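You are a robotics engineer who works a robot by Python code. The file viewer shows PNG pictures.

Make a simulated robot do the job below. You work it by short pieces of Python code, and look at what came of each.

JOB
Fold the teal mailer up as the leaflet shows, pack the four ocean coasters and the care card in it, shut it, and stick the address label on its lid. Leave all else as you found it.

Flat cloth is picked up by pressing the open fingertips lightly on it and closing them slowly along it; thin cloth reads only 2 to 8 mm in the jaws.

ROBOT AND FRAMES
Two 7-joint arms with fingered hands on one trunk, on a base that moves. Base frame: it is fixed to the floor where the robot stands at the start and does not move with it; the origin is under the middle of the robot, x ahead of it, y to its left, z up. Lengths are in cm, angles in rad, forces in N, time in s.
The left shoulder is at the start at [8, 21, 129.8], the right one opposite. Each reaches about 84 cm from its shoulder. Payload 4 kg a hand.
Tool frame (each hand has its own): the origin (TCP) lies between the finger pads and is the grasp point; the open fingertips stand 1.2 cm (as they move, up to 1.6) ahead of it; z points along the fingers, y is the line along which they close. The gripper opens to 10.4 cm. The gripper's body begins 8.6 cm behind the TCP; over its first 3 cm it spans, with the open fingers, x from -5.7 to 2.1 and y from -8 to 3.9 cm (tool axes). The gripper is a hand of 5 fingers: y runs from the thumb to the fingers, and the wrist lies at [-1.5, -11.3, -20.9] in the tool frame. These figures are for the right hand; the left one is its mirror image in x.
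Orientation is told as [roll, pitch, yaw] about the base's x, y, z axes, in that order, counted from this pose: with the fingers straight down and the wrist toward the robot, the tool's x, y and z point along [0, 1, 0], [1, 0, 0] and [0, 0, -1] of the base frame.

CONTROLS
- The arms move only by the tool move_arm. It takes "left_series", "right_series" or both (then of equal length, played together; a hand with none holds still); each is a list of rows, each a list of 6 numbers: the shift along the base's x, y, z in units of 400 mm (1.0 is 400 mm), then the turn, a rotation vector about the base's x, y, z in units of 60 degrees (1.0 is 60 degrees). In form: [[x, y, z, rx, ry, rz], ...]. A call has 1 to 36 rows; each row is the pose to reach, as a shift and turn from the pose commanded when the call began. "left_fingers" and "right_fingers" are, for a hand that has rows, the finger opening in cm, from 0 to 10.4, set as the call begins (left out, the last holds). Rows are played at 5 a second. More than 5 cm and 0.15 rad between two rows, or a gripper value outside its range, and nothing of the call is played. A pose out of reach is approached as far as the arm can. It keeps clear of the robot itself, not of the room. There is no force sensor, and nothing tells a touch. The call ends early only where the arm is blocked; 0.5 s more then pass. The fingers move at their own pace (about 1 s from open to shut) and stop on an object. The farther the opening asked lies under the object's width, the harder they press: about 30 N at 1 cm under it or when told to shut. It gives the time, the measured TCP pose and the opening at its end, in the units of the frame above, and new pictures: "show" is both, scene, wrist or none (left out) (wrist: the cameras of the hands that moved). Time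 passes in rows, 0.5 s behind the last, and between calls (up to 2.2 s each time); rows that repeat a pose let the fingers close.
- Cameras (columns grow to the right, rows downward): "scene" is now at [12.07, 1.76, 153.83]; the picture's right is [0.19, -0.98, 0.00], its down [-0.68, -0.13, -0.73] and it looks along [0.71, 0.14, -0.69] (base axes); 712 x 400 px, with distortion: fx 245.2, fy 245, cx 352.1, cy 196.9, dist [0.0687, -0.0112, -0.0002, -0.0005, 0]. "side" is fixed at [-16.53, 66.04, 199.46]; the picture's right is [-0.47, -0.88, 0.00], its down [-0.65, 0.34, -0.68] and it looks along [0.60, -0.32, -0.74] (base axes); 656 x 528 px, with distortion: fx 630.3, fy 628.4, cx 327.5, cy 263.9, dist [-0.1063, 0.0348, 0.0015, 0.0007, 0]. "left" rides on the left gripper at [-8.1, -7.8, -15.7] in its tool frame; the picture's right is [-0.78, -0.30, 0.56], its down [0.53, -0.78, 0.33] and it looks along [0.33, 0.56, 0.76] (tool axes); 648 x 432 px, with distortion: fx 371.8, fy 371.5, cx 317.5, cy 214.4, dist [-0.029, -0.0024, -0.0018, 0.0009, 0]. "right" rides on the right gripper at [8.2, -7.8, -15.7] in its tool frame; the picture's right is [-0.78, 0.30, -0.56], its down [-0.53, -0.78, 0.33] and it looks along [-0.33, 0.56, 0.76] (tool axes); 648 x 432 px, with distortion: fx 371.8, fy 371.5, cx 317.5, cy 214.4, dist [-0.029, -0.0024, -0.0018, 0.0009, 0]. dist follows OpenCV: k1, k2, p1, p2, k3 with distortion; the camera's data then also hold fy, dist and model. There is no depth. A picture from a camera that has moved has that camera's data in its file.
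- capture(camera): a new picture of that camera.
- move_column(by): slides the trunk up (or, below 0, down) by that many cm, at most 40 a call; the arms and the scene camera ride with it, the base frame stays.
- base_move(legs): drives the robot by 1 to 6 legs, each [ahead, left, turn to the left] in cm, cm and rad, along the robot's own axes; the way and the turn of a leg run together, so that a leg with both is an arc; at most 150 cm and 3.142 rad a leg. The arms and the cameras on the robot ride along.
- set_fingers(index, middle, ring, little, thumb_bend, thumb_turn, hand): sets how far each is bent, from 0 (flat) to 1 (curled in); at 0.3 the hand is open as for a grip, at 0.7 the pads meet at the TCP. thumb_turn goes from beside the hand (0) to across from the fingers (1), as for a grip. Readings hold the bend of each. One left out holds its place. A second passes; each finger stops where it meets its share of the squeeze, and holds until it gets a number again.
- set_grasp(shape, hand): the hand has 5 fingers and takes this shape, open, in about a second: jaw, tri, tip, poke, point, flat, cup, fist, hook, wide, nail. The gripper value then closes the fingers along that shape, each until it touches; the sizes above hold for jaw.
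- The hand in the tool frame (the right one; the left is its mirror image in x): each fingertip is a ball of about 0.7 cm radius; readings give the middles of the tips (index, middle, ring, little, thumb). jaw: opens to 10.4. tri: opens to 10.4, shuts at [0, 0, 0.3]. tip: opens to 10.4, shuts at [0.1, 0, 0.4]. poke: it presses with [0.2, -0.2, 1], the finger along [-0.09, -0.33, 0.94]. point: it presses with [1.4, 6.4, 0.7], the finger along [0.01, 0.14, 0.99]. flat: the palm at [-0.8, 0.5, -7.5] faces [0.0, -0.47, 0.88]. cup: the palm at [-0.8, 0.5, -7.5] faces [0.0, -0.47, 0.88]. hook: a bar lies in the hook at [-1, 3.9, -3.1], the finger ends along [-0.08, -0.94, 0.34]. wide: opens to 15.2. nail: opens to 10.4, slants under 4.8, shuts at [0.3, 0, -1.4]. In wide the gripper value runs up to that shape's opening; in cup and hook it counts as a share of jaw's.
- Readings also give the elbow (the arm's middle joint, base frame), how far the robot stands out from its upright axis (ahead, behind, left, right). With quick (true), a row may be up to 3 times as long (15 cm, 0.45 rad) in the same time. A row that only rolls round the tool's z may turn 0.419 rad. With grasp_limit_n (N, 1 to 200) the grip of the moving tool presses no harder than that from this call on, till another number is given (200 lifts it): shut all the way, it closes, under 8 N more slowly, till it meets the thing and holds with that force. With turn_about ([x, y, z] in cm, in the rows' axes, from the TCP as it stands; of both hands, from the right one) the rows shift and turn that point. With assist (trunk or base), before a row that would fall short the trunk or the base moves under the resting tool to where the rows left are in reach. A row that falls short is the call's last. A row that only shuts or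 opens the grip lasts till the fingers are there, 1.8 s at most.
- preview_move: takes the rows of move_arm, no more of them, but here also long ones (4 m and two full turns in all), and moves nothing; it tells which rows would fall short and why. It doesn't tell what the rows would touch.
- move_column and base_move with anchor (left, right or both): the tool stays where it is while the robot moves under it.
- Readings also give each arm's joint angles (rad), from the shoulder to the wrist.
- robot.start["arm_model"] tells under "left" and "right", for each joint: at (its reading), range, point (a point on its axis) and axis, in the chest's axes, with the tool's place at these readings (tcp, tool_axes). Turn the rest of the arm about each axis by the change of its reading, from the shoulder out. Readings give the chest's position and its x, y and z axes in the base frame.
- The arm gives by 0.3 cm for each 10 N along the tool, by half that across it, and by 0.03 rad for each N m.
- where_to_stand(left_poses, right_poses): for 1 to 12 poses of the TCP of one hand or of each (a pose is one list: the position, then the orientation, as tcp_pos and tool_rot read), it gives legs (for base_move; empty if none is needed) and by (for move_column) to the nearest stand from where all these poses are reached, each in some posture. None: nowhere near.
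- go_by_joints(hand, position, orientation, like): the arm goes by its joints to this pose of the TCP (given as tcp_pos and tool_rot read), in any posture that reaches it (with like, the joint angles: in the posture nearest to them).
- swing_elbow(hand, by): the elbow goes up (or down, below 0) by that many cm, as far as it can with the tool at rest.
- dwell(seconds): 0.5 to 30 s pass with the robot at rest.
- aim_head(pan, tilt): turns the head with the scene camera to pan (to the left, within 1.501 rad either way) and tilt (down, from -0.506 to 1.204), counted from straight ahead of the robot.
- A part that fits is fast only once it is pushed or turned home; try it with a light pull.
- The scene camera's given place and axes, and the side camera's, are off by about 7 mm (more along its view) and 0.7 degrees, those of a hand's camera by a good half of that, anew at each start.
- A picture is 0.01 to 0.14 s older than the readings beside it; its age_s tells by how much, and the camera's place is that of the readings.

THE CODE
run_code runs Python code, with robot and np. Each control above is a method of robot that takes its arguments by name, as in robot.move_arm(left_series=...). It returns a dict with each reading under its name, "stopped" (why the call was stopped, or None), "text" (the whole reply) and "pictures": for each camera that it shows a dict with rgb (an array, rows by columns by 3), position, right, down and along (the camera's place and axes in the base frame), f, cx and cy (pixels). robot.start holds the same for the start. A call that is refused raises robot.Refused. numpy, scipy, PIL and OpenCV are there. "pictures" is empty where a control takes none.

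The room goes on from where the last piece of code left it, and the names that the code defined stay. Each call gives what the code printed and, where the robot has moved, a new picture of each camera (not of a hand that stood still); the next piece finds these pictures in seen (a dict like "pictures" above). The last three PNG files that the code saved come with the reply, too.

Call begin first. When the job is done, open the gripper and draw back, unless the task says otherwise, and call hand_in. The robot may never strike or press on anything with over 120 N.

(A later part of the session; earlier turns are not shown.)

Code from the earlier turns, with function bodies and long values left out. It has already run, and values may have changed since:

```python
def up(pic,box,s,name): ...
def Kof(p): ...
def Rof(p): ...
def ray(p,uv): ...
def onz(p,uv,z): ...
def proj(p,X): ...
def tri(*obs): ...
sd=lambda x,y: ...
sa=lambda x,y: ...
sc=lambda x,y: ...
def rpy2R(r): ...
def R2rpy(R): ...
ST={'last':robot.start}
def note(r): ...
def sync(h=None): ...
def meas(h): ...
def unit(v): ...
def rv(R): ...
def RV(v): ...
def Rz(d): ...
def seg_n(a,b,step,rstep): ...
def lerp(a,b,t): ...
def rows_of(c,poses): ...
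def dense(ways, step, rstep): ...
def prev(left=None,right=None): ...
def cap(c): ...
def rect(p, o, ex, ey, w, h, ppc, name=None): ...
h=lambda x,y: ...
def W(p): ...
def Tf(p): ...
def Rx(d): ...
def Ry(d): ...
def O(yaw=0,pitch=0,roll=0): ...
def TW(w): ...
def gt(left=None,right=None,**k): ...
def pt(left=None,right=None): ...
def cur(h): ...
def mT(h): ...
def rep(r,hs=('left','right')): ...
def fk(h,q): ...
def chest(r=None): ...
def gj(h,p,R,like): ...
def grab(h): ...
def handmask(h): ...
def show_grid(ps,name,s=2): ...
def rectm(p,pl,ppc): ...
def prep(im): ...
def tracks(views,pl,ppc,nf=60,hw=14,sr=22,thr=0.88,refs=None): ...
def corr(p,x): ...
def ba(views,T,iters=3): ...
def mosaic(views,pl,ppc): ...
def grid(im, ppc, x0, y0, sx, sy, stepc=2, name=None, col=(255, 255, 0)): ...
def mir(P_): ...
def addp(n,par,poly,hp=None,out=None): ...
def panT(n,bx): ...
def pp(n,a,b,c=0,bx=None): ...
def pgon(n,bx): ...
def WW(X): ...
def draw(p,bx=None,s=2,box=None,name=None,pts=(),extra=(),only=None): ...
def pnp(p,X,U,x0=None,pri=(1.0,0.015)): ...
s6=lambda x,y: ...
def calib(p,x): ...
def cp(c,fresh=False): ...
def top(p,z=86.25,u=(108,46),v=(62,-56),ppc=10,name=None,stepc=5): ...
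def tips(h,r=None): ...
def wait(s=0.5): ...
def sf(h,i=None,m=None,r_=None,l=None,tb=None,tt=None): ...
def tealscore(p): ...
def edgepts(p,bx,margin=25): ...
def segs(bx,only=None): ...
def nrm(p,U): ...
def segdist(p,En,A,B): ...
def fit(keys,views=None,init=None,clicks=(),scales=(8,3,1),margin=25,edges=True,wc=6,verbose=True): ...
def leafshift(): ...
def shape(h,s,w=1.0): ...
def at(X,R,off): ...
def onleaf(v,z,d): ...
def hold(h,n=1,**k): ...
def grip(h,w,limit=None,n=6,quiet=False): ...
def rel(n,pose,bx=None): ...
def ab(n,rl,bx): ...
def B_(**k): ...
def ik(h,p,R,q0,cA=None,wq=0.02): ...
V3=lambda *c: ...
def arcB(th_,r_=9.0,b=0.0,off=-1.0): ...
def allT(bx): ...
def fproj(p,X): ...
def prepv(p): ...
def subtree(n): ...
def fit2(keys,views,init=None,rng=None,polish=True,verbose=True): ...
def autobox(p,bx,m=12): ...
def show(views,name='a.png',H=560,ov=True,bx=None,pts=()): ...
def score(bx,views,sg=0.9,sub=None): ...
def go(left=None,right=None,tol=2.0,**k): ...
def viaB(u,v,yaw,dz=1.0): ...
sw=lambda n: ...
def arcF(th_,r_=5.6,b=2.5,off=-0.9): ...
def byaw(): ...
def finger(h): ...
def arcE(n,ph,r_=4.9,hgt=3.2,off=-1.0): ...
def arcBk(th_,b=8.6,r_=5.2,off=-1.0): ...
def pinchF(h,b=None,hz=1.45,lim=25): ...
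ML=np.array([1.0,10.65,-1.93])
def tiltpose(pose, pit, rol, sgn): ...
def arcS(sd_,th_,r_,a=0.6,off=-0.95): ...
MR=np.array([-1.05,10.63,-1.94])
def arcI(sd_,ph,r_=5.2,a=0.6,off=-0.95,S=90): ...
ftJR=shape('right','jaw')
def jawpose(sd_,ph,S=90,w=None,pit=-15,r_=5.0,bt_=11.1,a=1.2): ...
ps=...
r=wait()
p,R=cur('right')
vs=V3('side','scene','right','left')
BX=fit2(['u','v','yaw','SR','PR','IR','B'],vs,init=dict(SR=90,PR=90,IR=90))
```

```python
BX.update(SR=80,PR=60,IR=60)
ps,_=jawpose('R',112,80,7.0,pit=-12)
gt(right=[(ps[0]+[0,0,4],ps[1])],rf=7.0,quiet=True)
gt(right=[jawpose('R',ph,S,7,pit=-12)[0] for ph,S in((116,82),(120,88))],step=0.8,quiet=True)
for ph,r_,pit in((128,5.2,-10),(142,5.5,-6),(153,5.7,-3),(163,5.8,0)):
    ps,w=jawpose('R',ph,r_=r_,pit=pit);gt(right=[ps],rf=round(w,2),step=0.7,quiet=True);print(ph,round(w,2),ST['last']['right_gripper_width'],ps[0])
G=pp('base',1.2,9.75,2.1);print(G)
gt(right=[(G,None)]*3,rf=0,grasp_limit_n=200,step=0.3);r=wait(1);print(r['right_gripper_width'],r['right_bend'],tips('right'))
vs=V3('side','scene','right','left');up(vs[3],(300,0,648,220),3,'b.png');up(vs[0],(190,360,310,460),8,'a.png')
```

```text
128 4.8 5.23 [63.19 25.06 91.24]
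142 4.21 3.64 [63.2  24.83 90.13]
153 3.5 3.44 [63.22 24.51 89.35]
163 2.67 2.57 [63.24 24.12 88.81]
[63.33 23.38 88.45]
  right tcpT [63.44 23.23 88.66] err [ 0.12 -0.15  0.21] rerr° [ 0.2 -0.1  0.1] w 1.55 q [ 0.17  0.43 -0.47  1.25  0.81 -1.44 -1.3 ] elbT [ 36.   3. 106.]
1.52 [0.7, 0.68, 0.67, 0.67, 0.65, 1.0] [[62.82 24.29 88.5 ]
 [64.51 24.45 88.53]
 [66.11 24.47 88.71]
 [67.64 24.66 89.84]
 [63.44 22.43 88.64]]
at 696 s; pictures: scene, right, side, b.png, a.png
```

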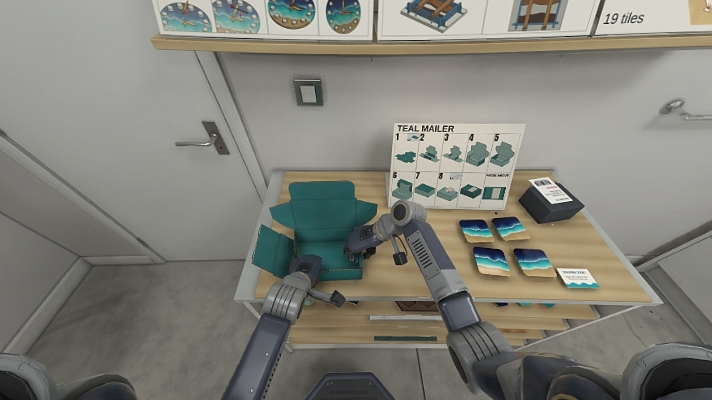

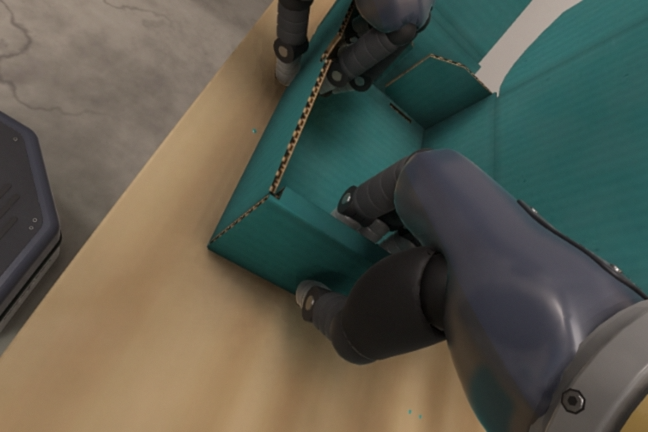

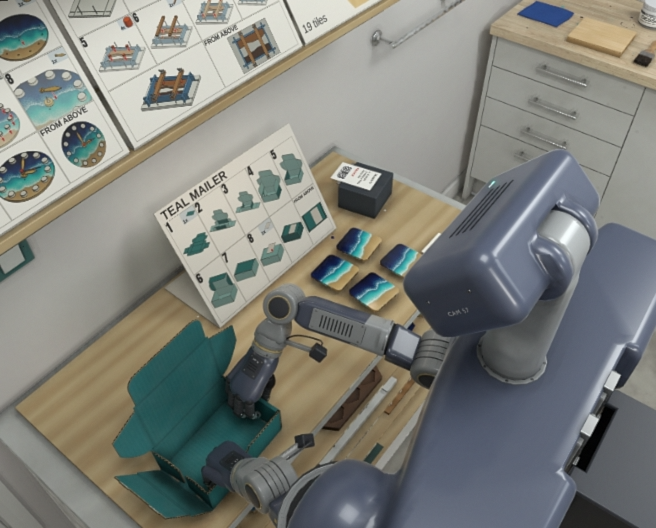

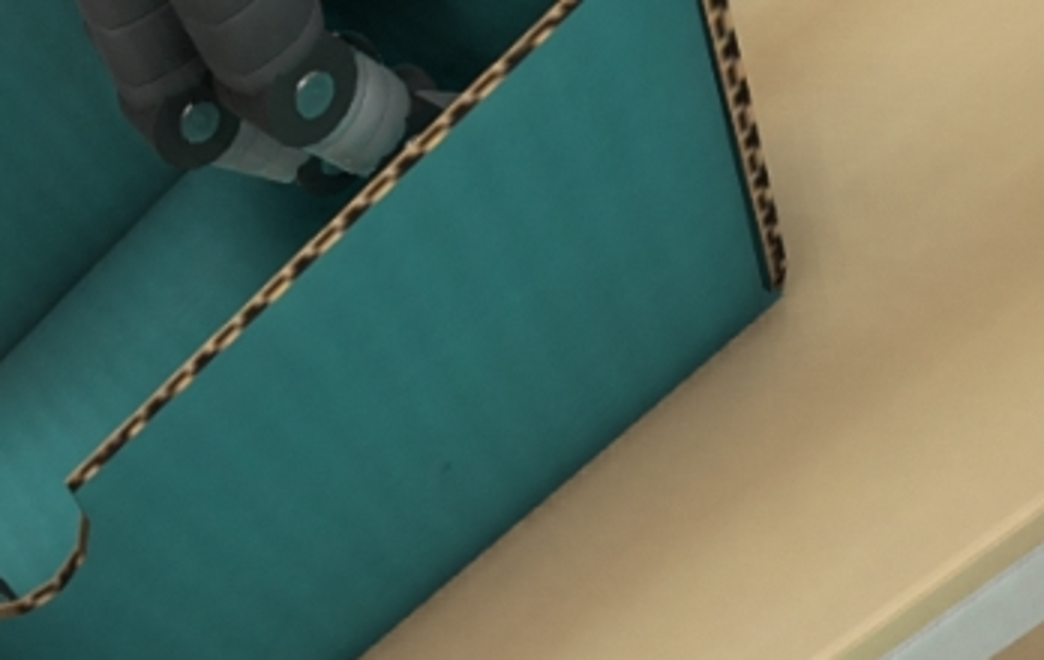

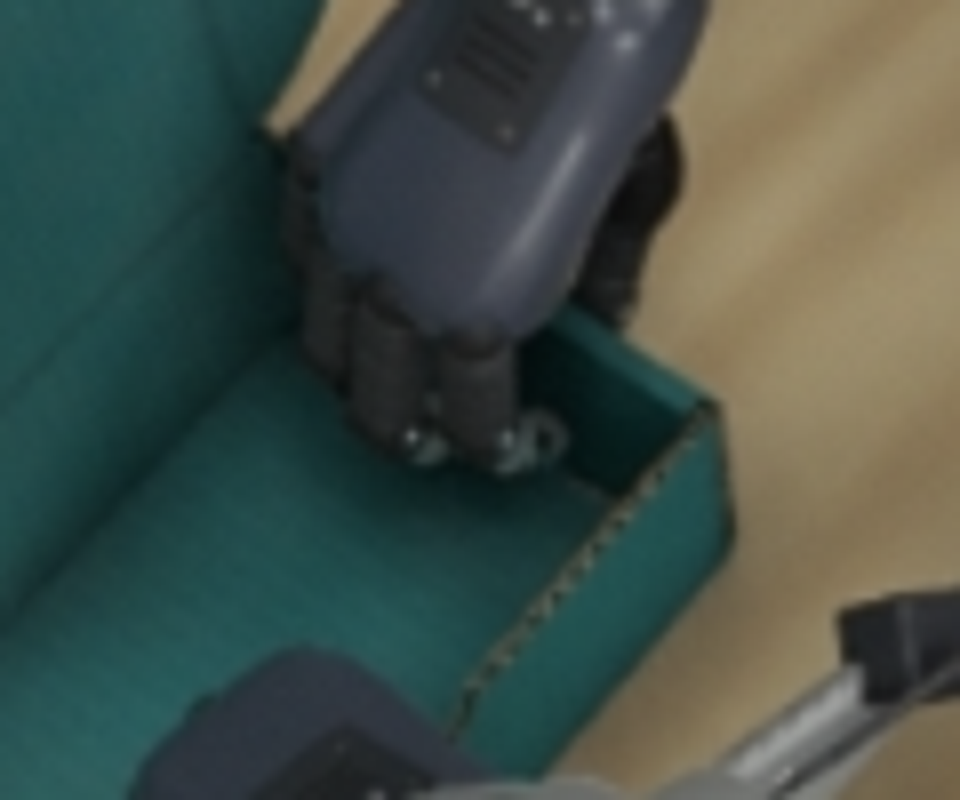

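```python
grip('right',3.5,n=5);p,R=cur('right');gt(right=[(p+[0,0,8],None),(p+[-2,-8,12],None)],step=1.5,quiet=True)
vs=V3('side','scene','right','left');BX=fit2(['u','v','yaw','B'],vs,init=dict(SR=90,PR=90,IR=90));show(vs[:2],ov=False);up(vs[3],(300,0,648,220),3,'b.png')
```

```text
right tcpT [63.32 23.28 88.52] err [-0.01 -0.1   0.07] rerr° [ 0.1 -0.1  0.1] w 3.61 q [ 0.17  0.42 -0.47  1.25  0.81 -1.44 -1.3 ] elbT [ 36.   3. 106.]
{'u': 64.26, 'v': 33.26, 'yaw': -177.92, 'B': 84.04} score 577
side box (99, 307, 293, 526) scale 2.56 x0 0
scene box (242, 169, 389, 295) scale 4.44 x0 500
at 702 s; pictures: scene, right, side, a.png, b.png
```

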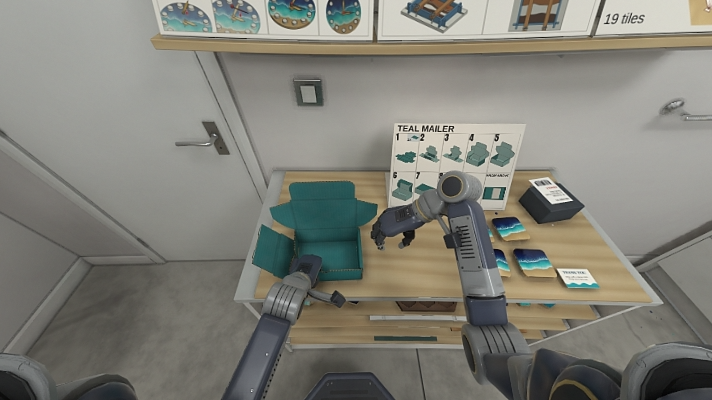

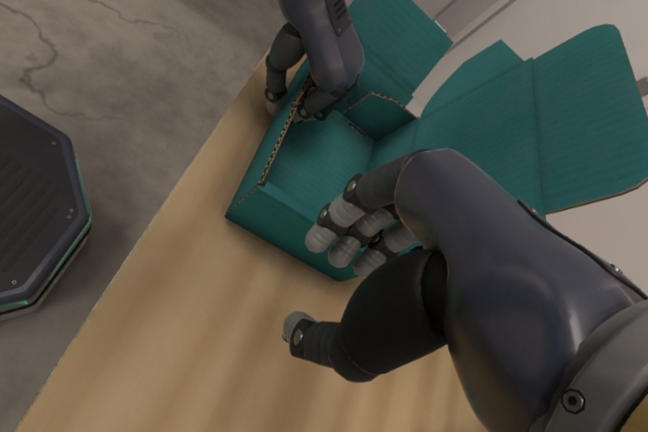

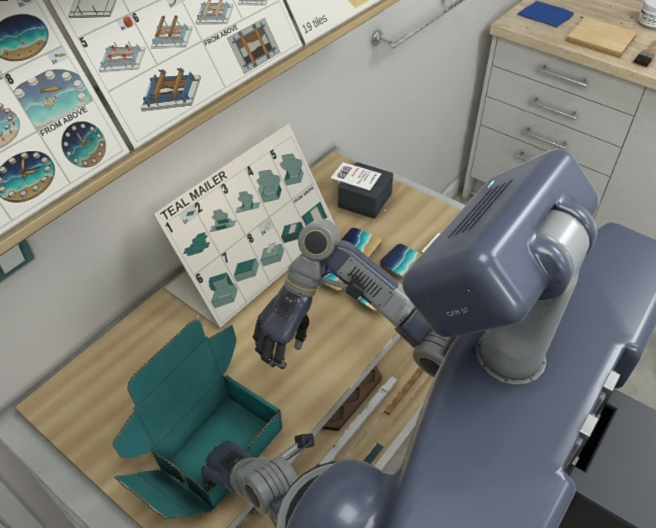

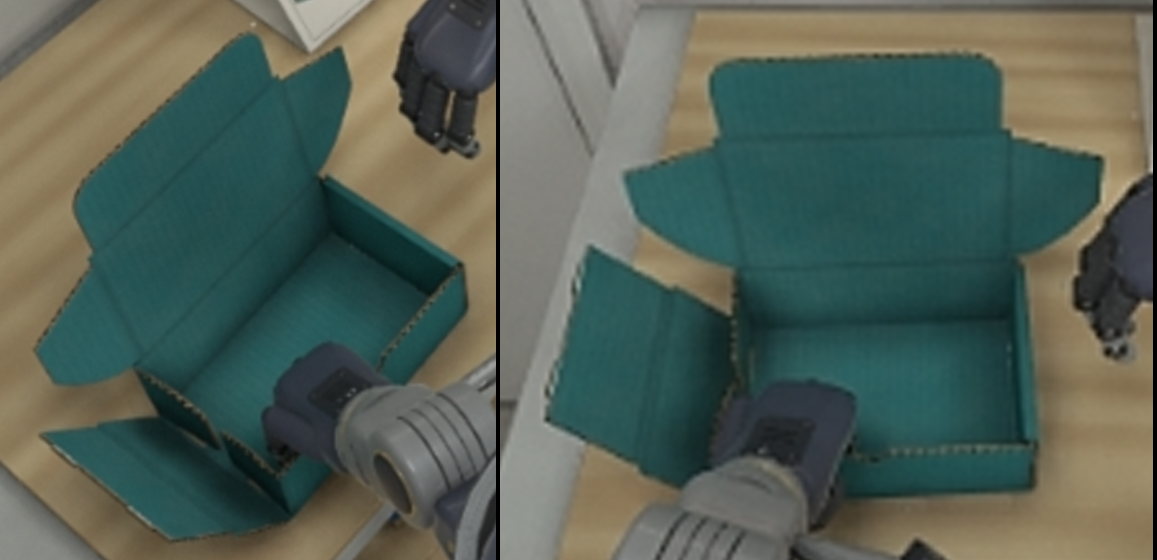

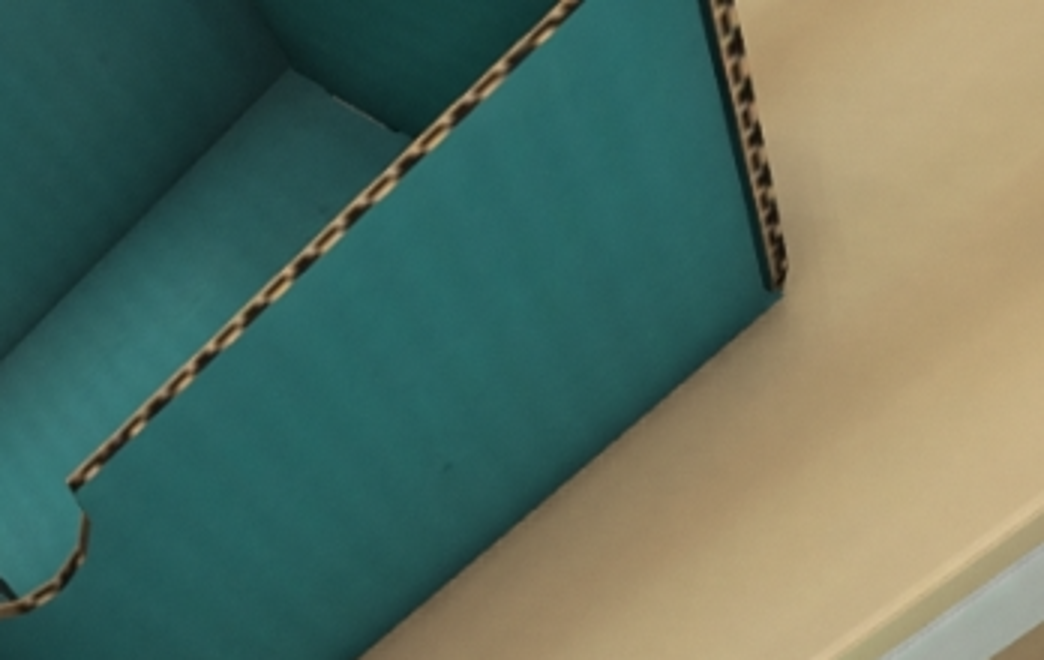

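```python
def pinchS(h,hz=1.5,press=0.6,a=1.2):
    sb=1 if h=='right' else -1;G=pp('base',a,sb*9.85,hz);k='lf' if h=='left' else 'rf';R=O(byaw()+sb*88,0)
    gt(**{h:[(G+[0,0,11],R)]},quiet=True,**{k:3.6});gt(**{h:[(G,R)]},step=1.3,quiet=True);grip(h,0,30,quiet=True)
    if press: gt(**{h:[(G-[0,0,press],R)]},step=.3)
p,R=cur('left');gt(left=[(p+[0,0,0.6],None)],step=.4,quiet=True);grip('left',4,n=4,quiet=True)
gt(left=[(p+[0,0,17],None),([56,60,106],O(-60))],step=2,quiet=True)
vs=V3('side','scene','right','left');BX=fit2(['u','v','yaw','F'],vs)
pinchS('right',press=0)
GR=rel('base',cur('right'));p,R=viaB(64.5,27,-180,0);gt(right=[(p,R)],step=.8,quiet=True);gt(right=[(p-[0,0,.6],R)],step=.3)
shape('left','flat')
vs=V3('side','scene','right','left');BX=fit2(['u','v','yaw','F','B','SL','PL'],vs,init=dict(u=64.5,v=27,yaw=-180),rng=dict(SL=(45,70)));show(vs[:2])
```

```text
{'u': 64.09, 'v': 32.94, 'yaw': -178.6, 'F': 93.63} score 690
  right tcpT [63.37 16.98 87.75] err [ 0.07 -0.17  0.45] rerr° [ 0.3 -0.5  0. ] w 0.28 q [ 0.31  0.39 -0.44  1.26  0.8  -1.51 -1.45] elbT [ 35.   3. 105.]
{'u': 66.4, 'v': 26.36, 'yaw': -189.79, 'F': 92.92, 'B': 84.94, 'SL': 54.35, 'PL': 3.96} score 560
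side box (116, 278, 309, 486) scale 2.69 x0 0
scene box (267, 162, 419, 290) scale 4.38 x0 523
at 720 s; pictures: scene, right, left, side, a.png
```

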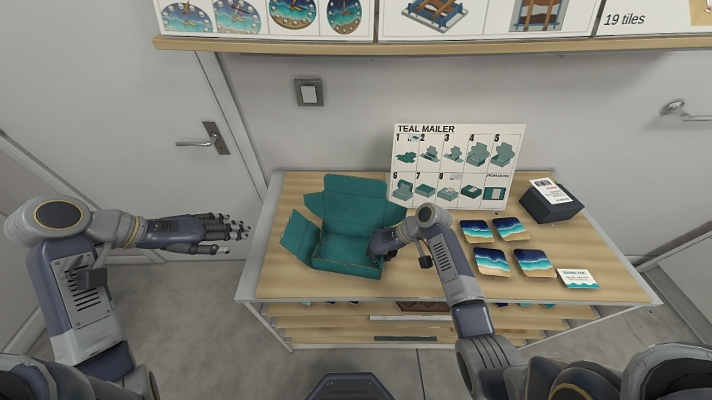

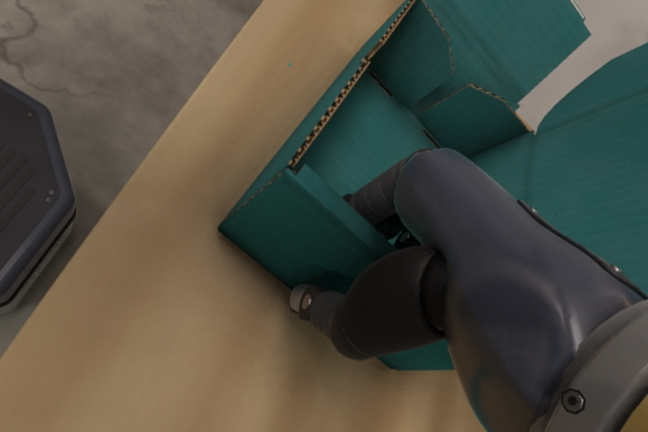

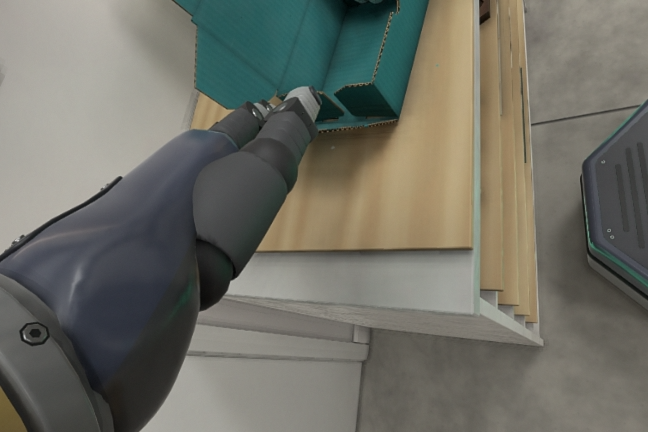

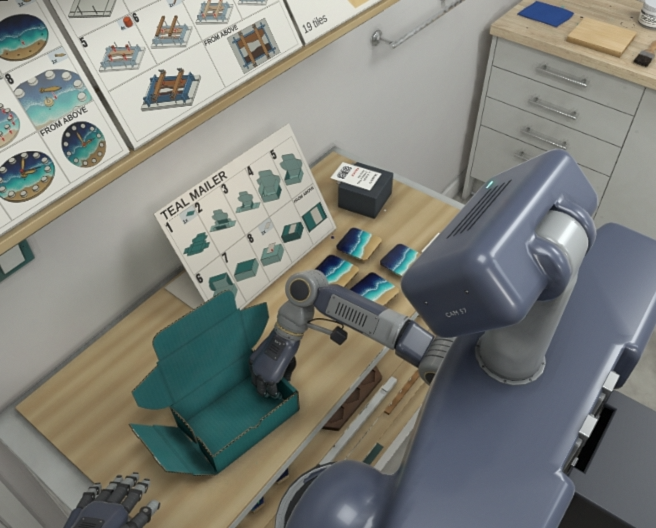

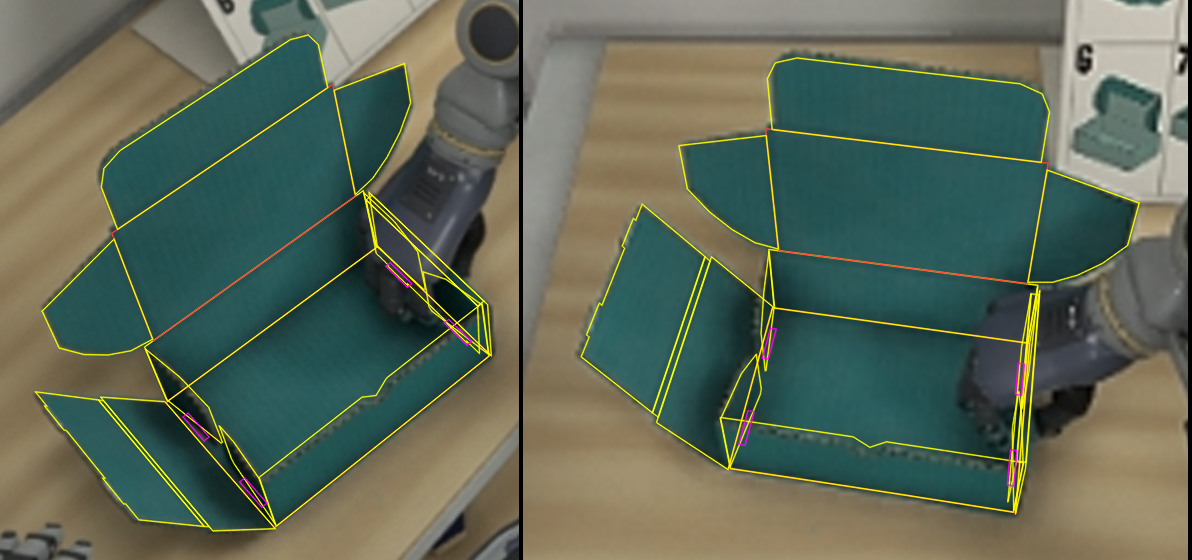

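```python
p,R=cur('right');gt(right=[(p+[0,0,.6],R)],step=.4,quiet=True)
GR=rel('base',cur('right'));p,R=viaB(63.5,27,-181,0);gt(right=[(p,R)],step=.6,rstep=.04,quiet=True);gt(right=[(p-[0,0,.6],R)],step=.3)
vs=V3('side','scene','right','left');BX=fit2(['u','v','yaw','SL'],vs,init=dict(u=63.5,v=27,yaw=-181,PL=0,F=91))
yl=byaw()-88
gt(left=[at(arcS('L',50,12.5)+[0,8,2],O(yl,-8),ML),at(arcS('L',48,12.3),O(yl,-8),ML)],step=2,quiet=True)
gt(left=[at(arcS('L',t_,12.5),O(yl,-8),ML) for t_ in(56,64,72,80,86)],step=1,quiet=True)
gt(left=[at(arcI('L',t_),O(yl,-8+t_*0.12),ML) for t_ in range(0,81,10)],step=0.8);wait(.5)
vs=V3('side','scene','right','left');BX=fit2(['u','v','yaw','SL','PL','IL'],vs,init=dict(SL=90,PL=40,IL=38));show(vs[:2]);draw(vs[3],name='b.png');
```

```text
right tcpT [61.94 17.37 87.73] err [ 0.1  -0.06  0.38] rerr° [ 0.1 -0.3  0.3] w 0.23 q [ 0.31  0.4  -0.46  1.24  0.82 -1.59 -1.55] elbT [ 35.   2. 106.]
{'u': 63.12, 'v': 26.96, 'yaw': -180.21, 'SL': 55.34} score 561
  left tcpT [61.18 42.56 94.29] err [-0.02  0.12  0.02] rerr° [-0.2 -0.3 -0.2] w 9.6 q [ 0.86  0.53 -1.03  1.51  1.06 -1.6  -1.26] elbT [ 34.  60. 108.]
{'u': 63.13, 'v': 27.15, 'yaw': -180.03, 'SL': 91.54, 'PL': 40.75, 'IL': 37.28} score 501
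side box (131, 289, 317, 500) scale 2.65 x0 0
scene box (279, 173, 412, 297) scale 4.52 x0 498
at 732 s; pictures: scene, right, left, side, a.png, b.png
```

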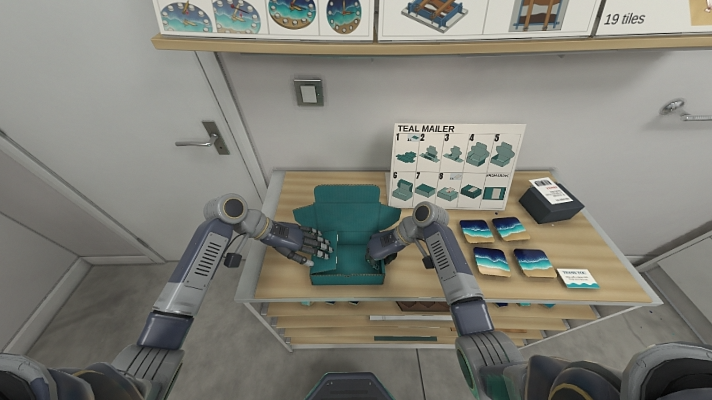

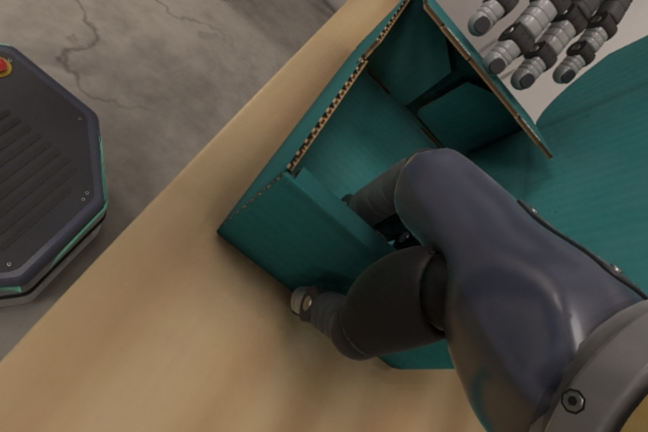

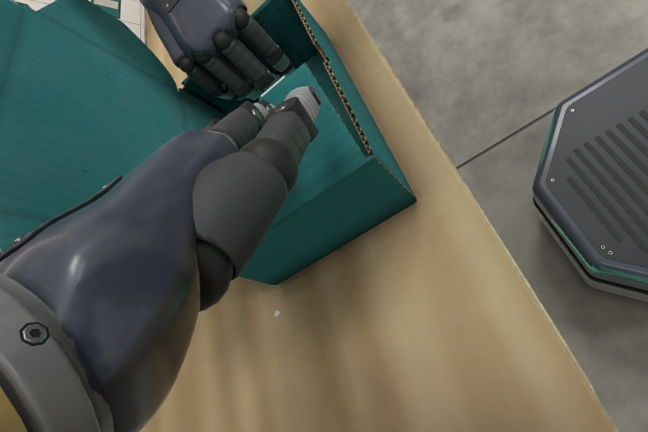

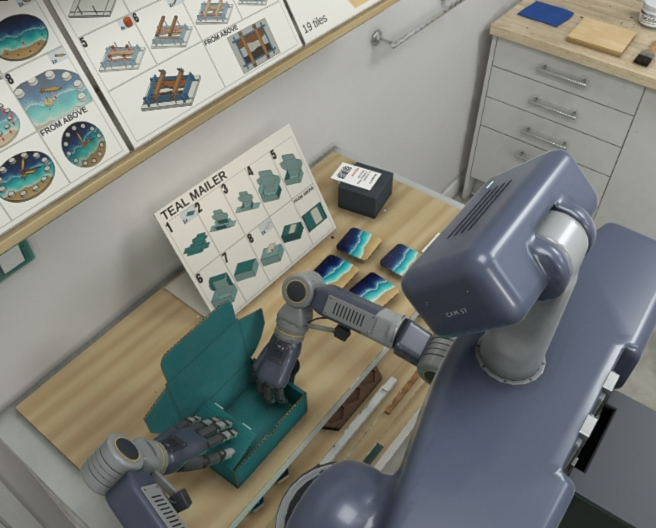

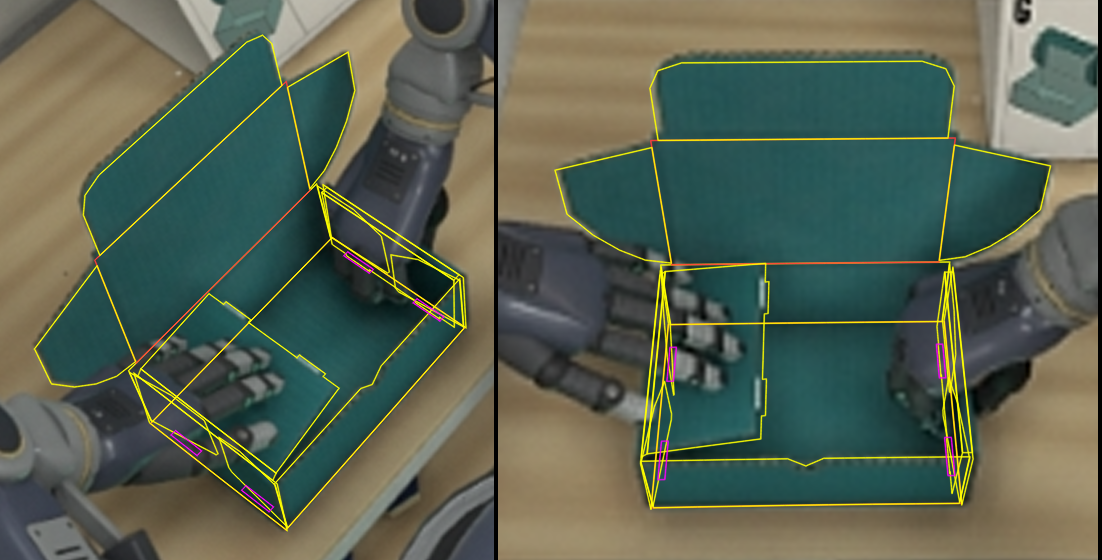

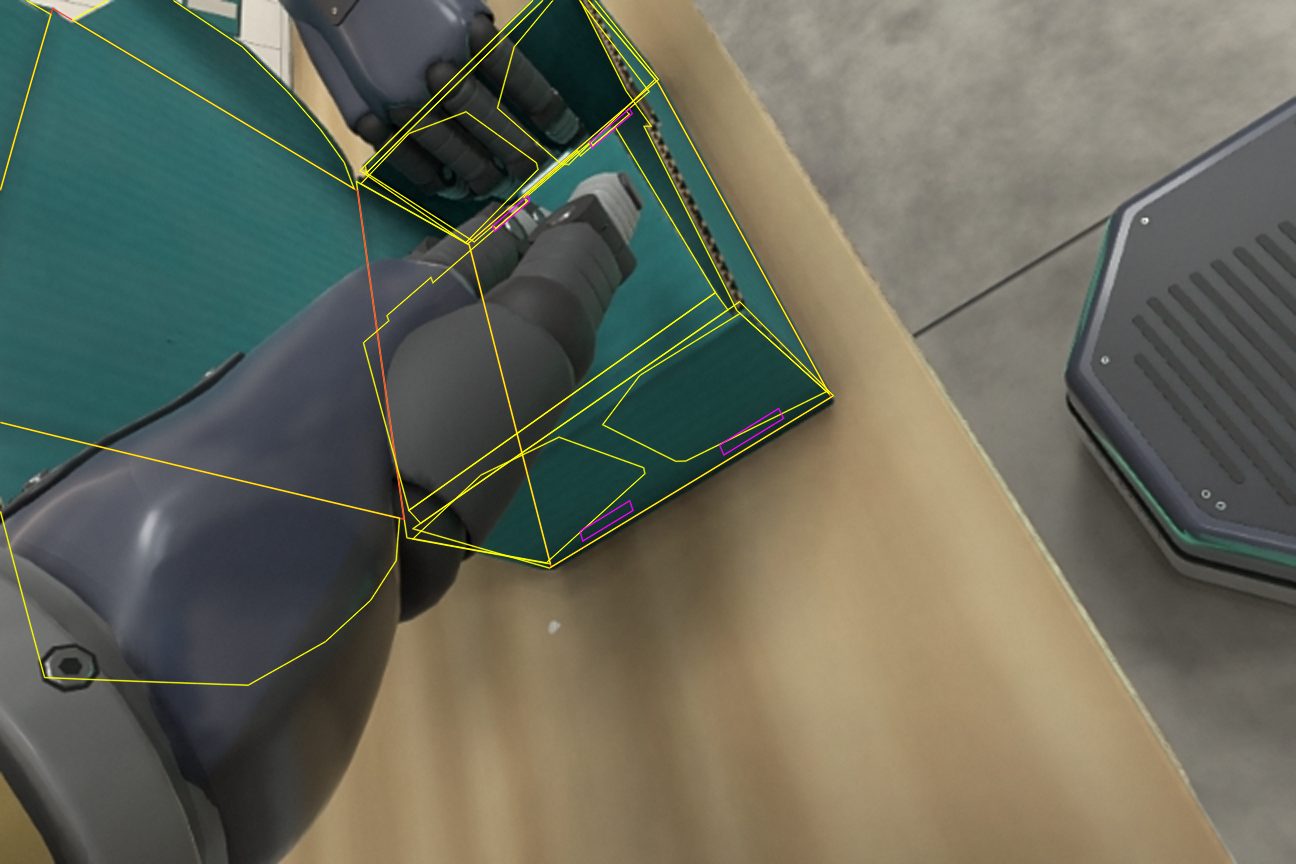

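```python
gt(left=[at(arcI('L',t_),O(yl,-8+t_*0.12),ML) for t_ in (88,96,104,110,115)],step=0.7);wait(.5)
up(cap('right'),(300,0,648,220),3,'b.png')
gt(left=[at(arcI('L',t_),O(yl,3),ML) for t_ in (100,85,70)]+[at(arcI('L',70)+[0,3,6],O(yl,0),ML),at(arcI('L',70)+[0,6,10],O(yl,0),ML)],step=1.0,quiet=True)
shape('left','jaw')
vs=V3('side','scene','right','left');BX=fit2(['u','v','yaw','SL','PL','IL'],vs,init=dict(SL=64,PL=33,IL=33),rng=dict(SL=(50,92),IL=(10,60)));show(vs[:2])
```

```text
left tcpT [60.94 42.61 91.69] err [-0.25  0.18 -0.05] rerr° [-0.2 -0.1 -0.2] w 9.6 q [ 0.84  0.52 -1.06  1.47  0.98 -1.56 -1.27] elbT [ 34.  60. 108.]
{'u': 63.1, 'v': 27.13, 'yaw': -180.06, 'SL': 96.19, 'PL': 31.4, 'IL': 61.44} score 522
side box (131, 289, 318, 500) scale 2.65 x0 0
scene box (279, 174, 413, 297) scale 4.55 x0 500
at 741 s; pictures: scene, left, side, b.png, a.png
```

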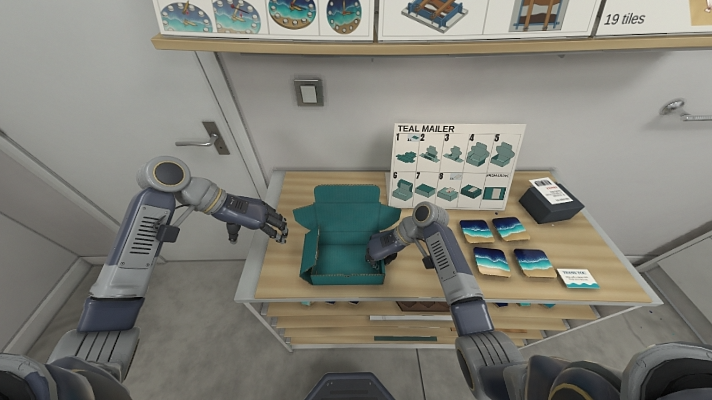

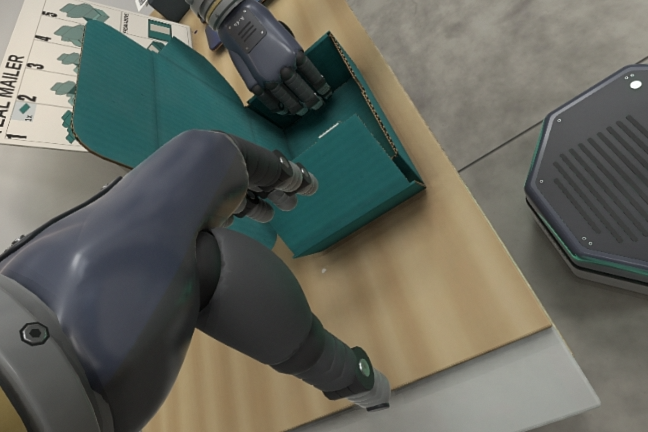

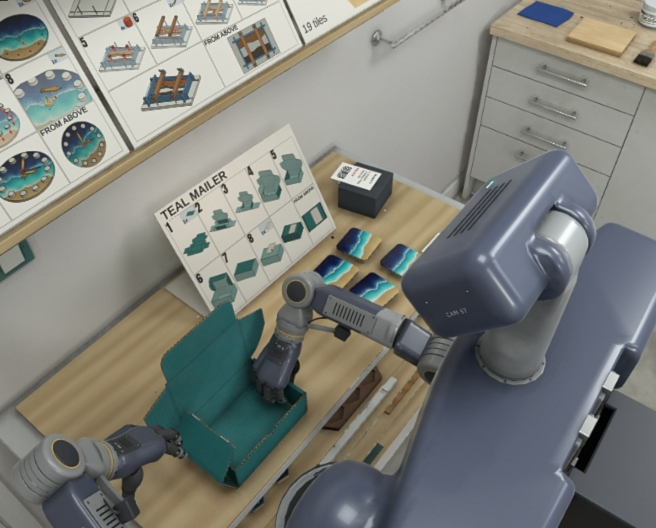

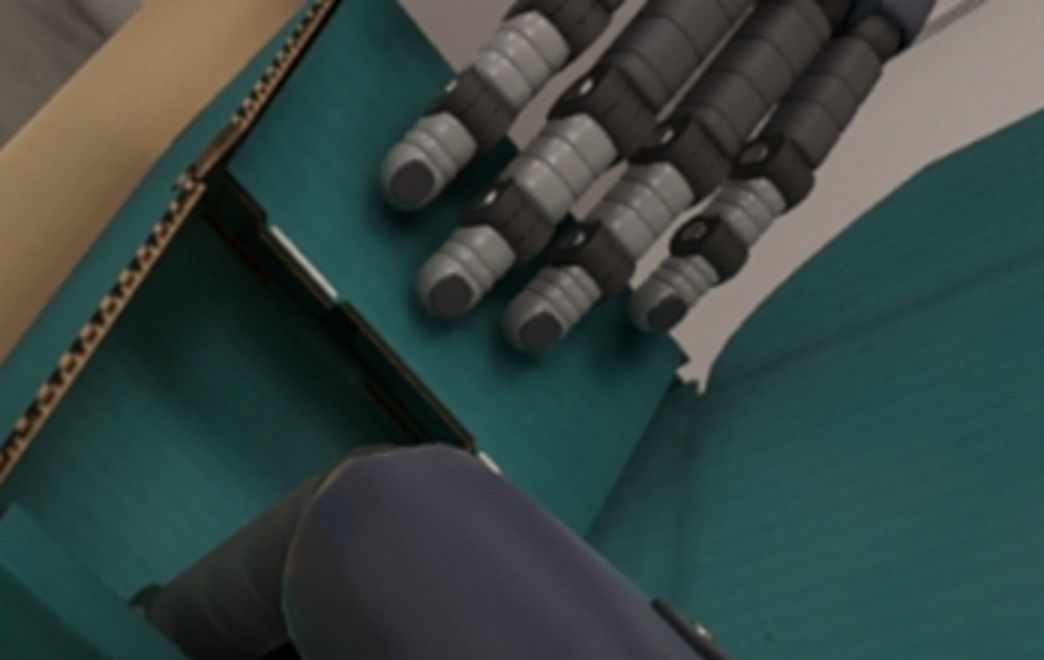

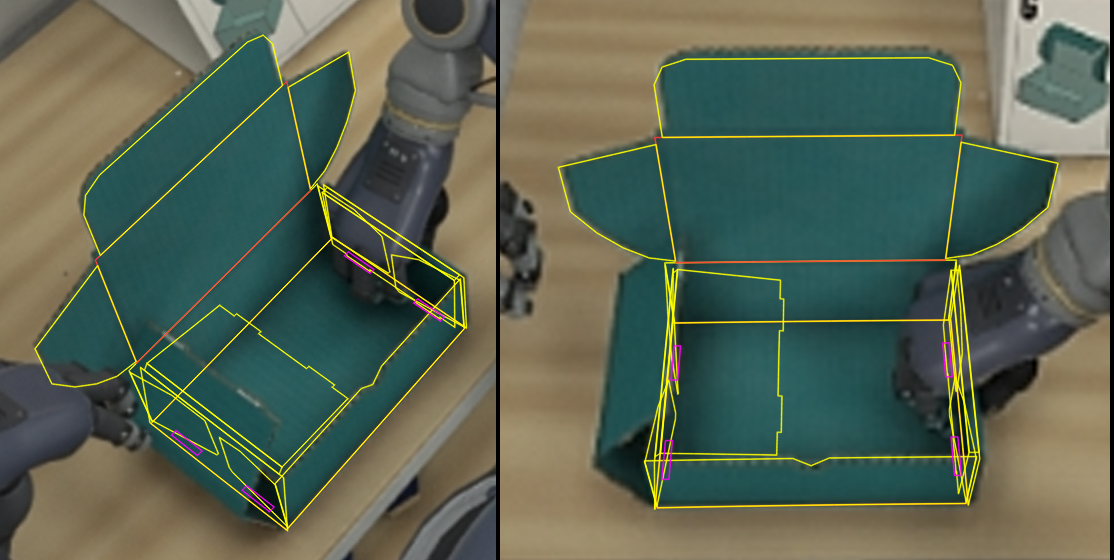

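```python
BX=fit2(['SL','PL','IL'],vs,init=dict(SL=64,PL=33,IL=33))
ps,_=jawpose('L',60,62,7)
gt(left=[(ps[0]+[0,2,4],ps[1])],lf=7.0,quiet=True)
gt(left=[jawpose('L',ph,S,7)[0] for ph,S in((60,62),(64,72),(66,80),(70,88),(80,90),(90,90),(100,90))],step=0.8)
for ph,r_,pit in((110,5,-14),(128,5.2,-10),(142,5.5,-6),(153,5.7,-3),(163,5.8,0)):
    ps,w=jawpose('L',ph,r_=r_,pit=pit);gt(left=[ps],lf=round(w,2),step=0.7,quiet=True);print(ph,round(w,2),ST['last']['left_gripper_width'])
G=pp('base',1.2,-9.75,2.1)
gt(left=[(G,None)]*3,lf=0,grasp_limit_n=200,step=0.3);r=wait(1);t=tips('left');print(r['left_gripper_width'],t[:3,1]-t[4,1])
grip('left',3.5,n=5,quiet=True);p,R=cur('left');gt(left=[(p+[0,0,8],None),(p+[-2,8,12],None)],step=1.5,quiet=True)
vs=V3('side','scene','right','left');BX=fit2(['u','v','yaw','B'],vs,init=dict(SL=90,PL=90,IL=90));show(vs[:2],ov=False);up(vs[2],(300,0,648,220),3,'b.png')
```

```text
{'SL': 65.18, 'PL': 33.36, 'IL': 33.85} score 556
  left tcpT [61.69 36.12 93.3 ] err [-0.07  0.22 -0.02] rerr° [ 0.2 -0.2 -0.4] w 6.99 q [ 0.81  0.47 -1.    1.38  1.28 -1.45 -1.39] elbT [ 33.  58. 107.]
110 5.2 5.46
128 4.8 4.1
142 4.21 4.23
153 3.5 3.53
163 2.67 2.79
  left tcpT [61.83 36.62 88.81] err [-0.08 -0.26  0.36] rerr° [-0.3 -0.4 -0.5] w 2.35 q [ 0.74  0.51 -1.12  1.35  1.07 -1.37 -1.28] elbT [ 35.  59. 108.]
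1.39 [-1.83 -1.88 -1.96]
{'u': 63.15, 'v': 26.98, 'yaw': -180.22, 'B': 85.39} score 522
side box (132, 289, 318, 499) scale 2.67 x0 0
scene box (279, 174, 413, 296) scale 4.59 x0 500
at 758 s; pictures: scene, left, side, a.png, b.png
```

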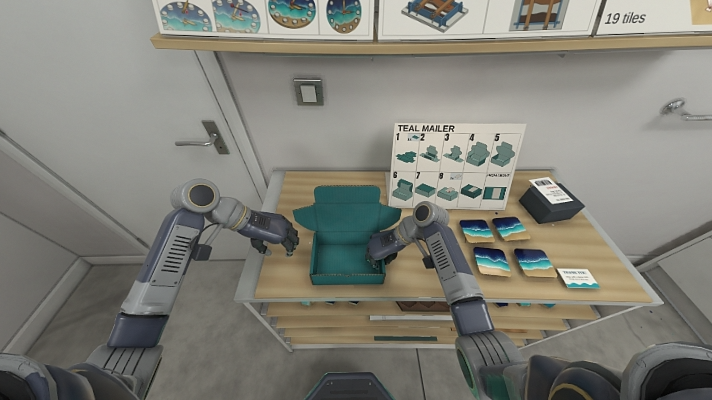

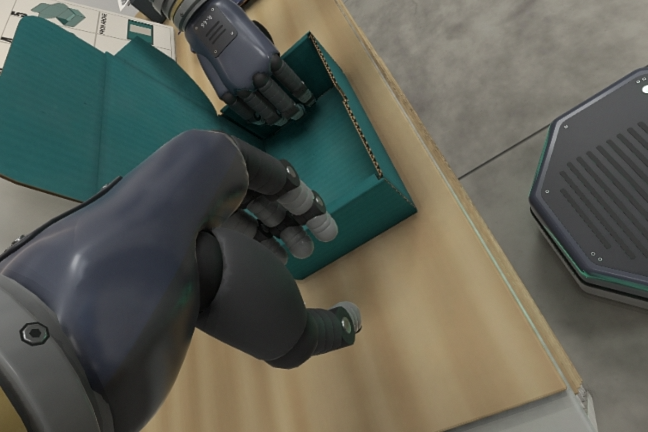

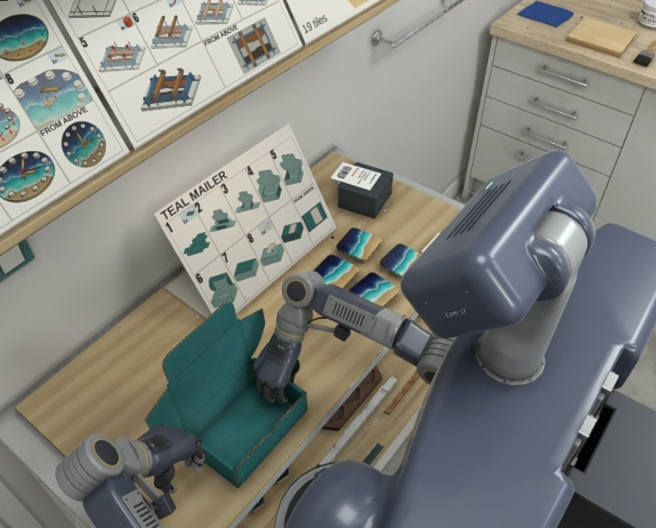

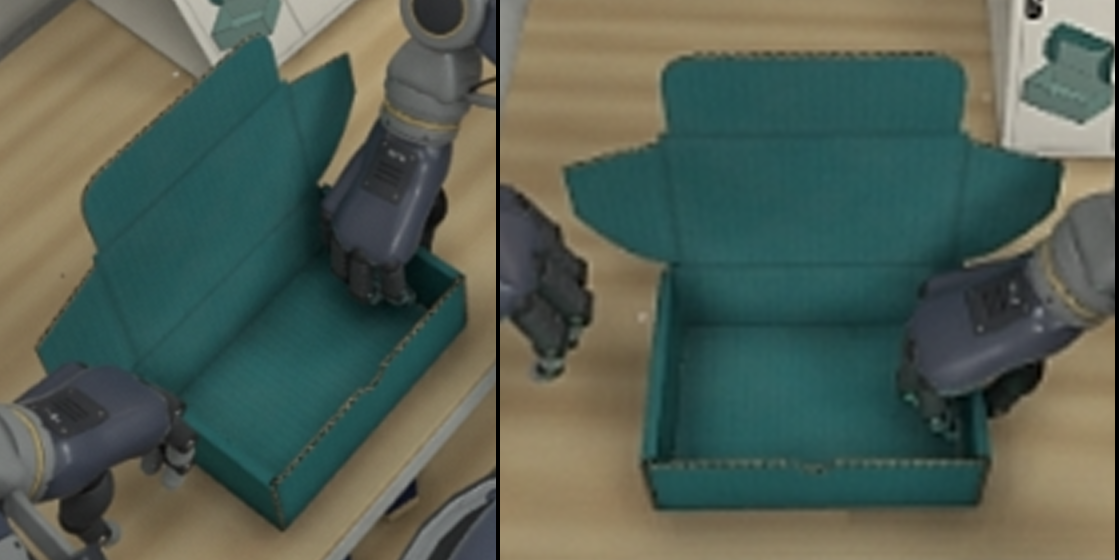

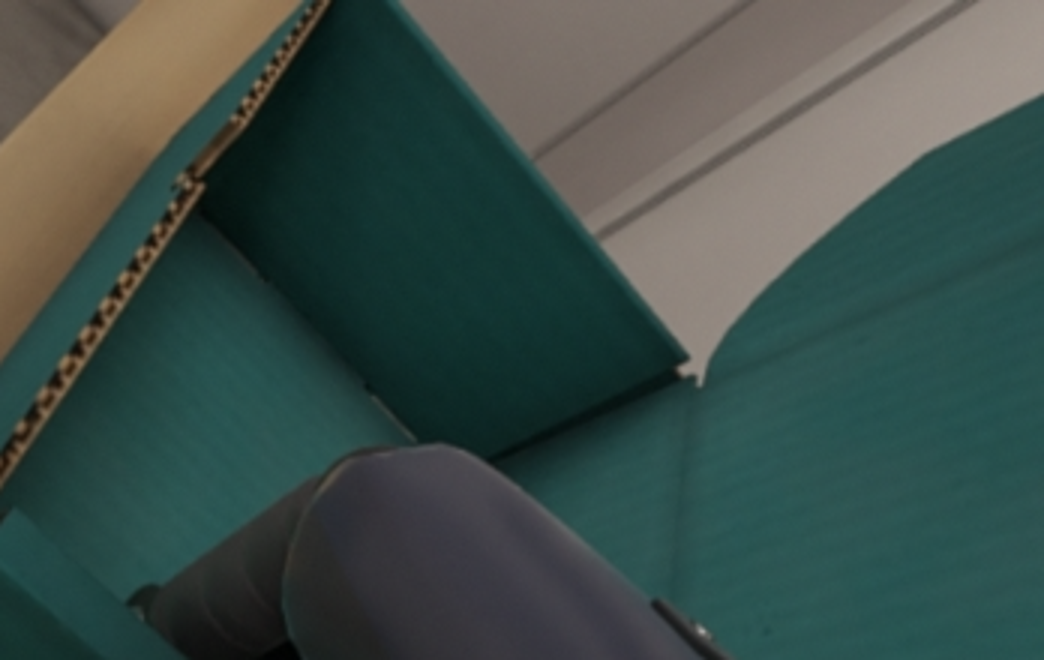

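```python
import inspect
print(cur('right'),cur('left'))
```

```text
(array([61.84, 17.42, 87.35]), array([[-0.99, -0.12,  0.  ],
       [-0.12,  0.99,  0.  ],
       [ 0.  , -0.  , -1.  ]])) (array([ 59.91,  44.88, 100.45]), array([[ 1.  ,  0.03,  0.  ],
       [ 0.03, -1.  , -0.  ],
       [ 0.  , -0.  , -1.  ]]))
at 758 s; pictures: none, as the robot has not moved
```

```python
p,R=cur('right')
gt(right=[(p+[0,0,0.7],R)])
grip('right',4.0,limit=200)
gt(right=[(p+[0,0,16],R)],step=2)
vs=V3('side','scene','right','left')
show(vs[:2])
top(vs[0],87.7,name='b.png')
```

```text
right tcpT [61.91 17.29 88.11] err [ 0.06 -0.13  0.06] rerr° [ 0.  -0.1  0.2] w 0.19 q [ 0.31  0.4  -0.46  1.26  0.82 -1.61 -1.54] elbT [ 35.   2. 106.]
  right tcpT [61.89 17.3  88.12] err [ 0.04 -0.12  0.07] rerr° [ 0.  -0.1  0.2] w 3.89 q [ 0.31  0.4  -0.46  1.26  0.82 -1.61 -1.54] elbT [ 35.   2. 106.]
  right tcpT [ 61.79  17.26 103.33] err [-0.05 -0.16 -0.02] rerr° [ 0.  -0.2  0.2] w 3.89 q [ 0.29  0.58 -0.42  1.56  0.96 -1.93 -1.19] elbT [ 39.   1. 108.]
side box (132, 289, 318, 499) scale 2.67 x0 0
scene box (279, 174, 413, 297) scale 4.55 x0 500
at 764 s; pictures: scene, right, side, a.png, b.png
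```

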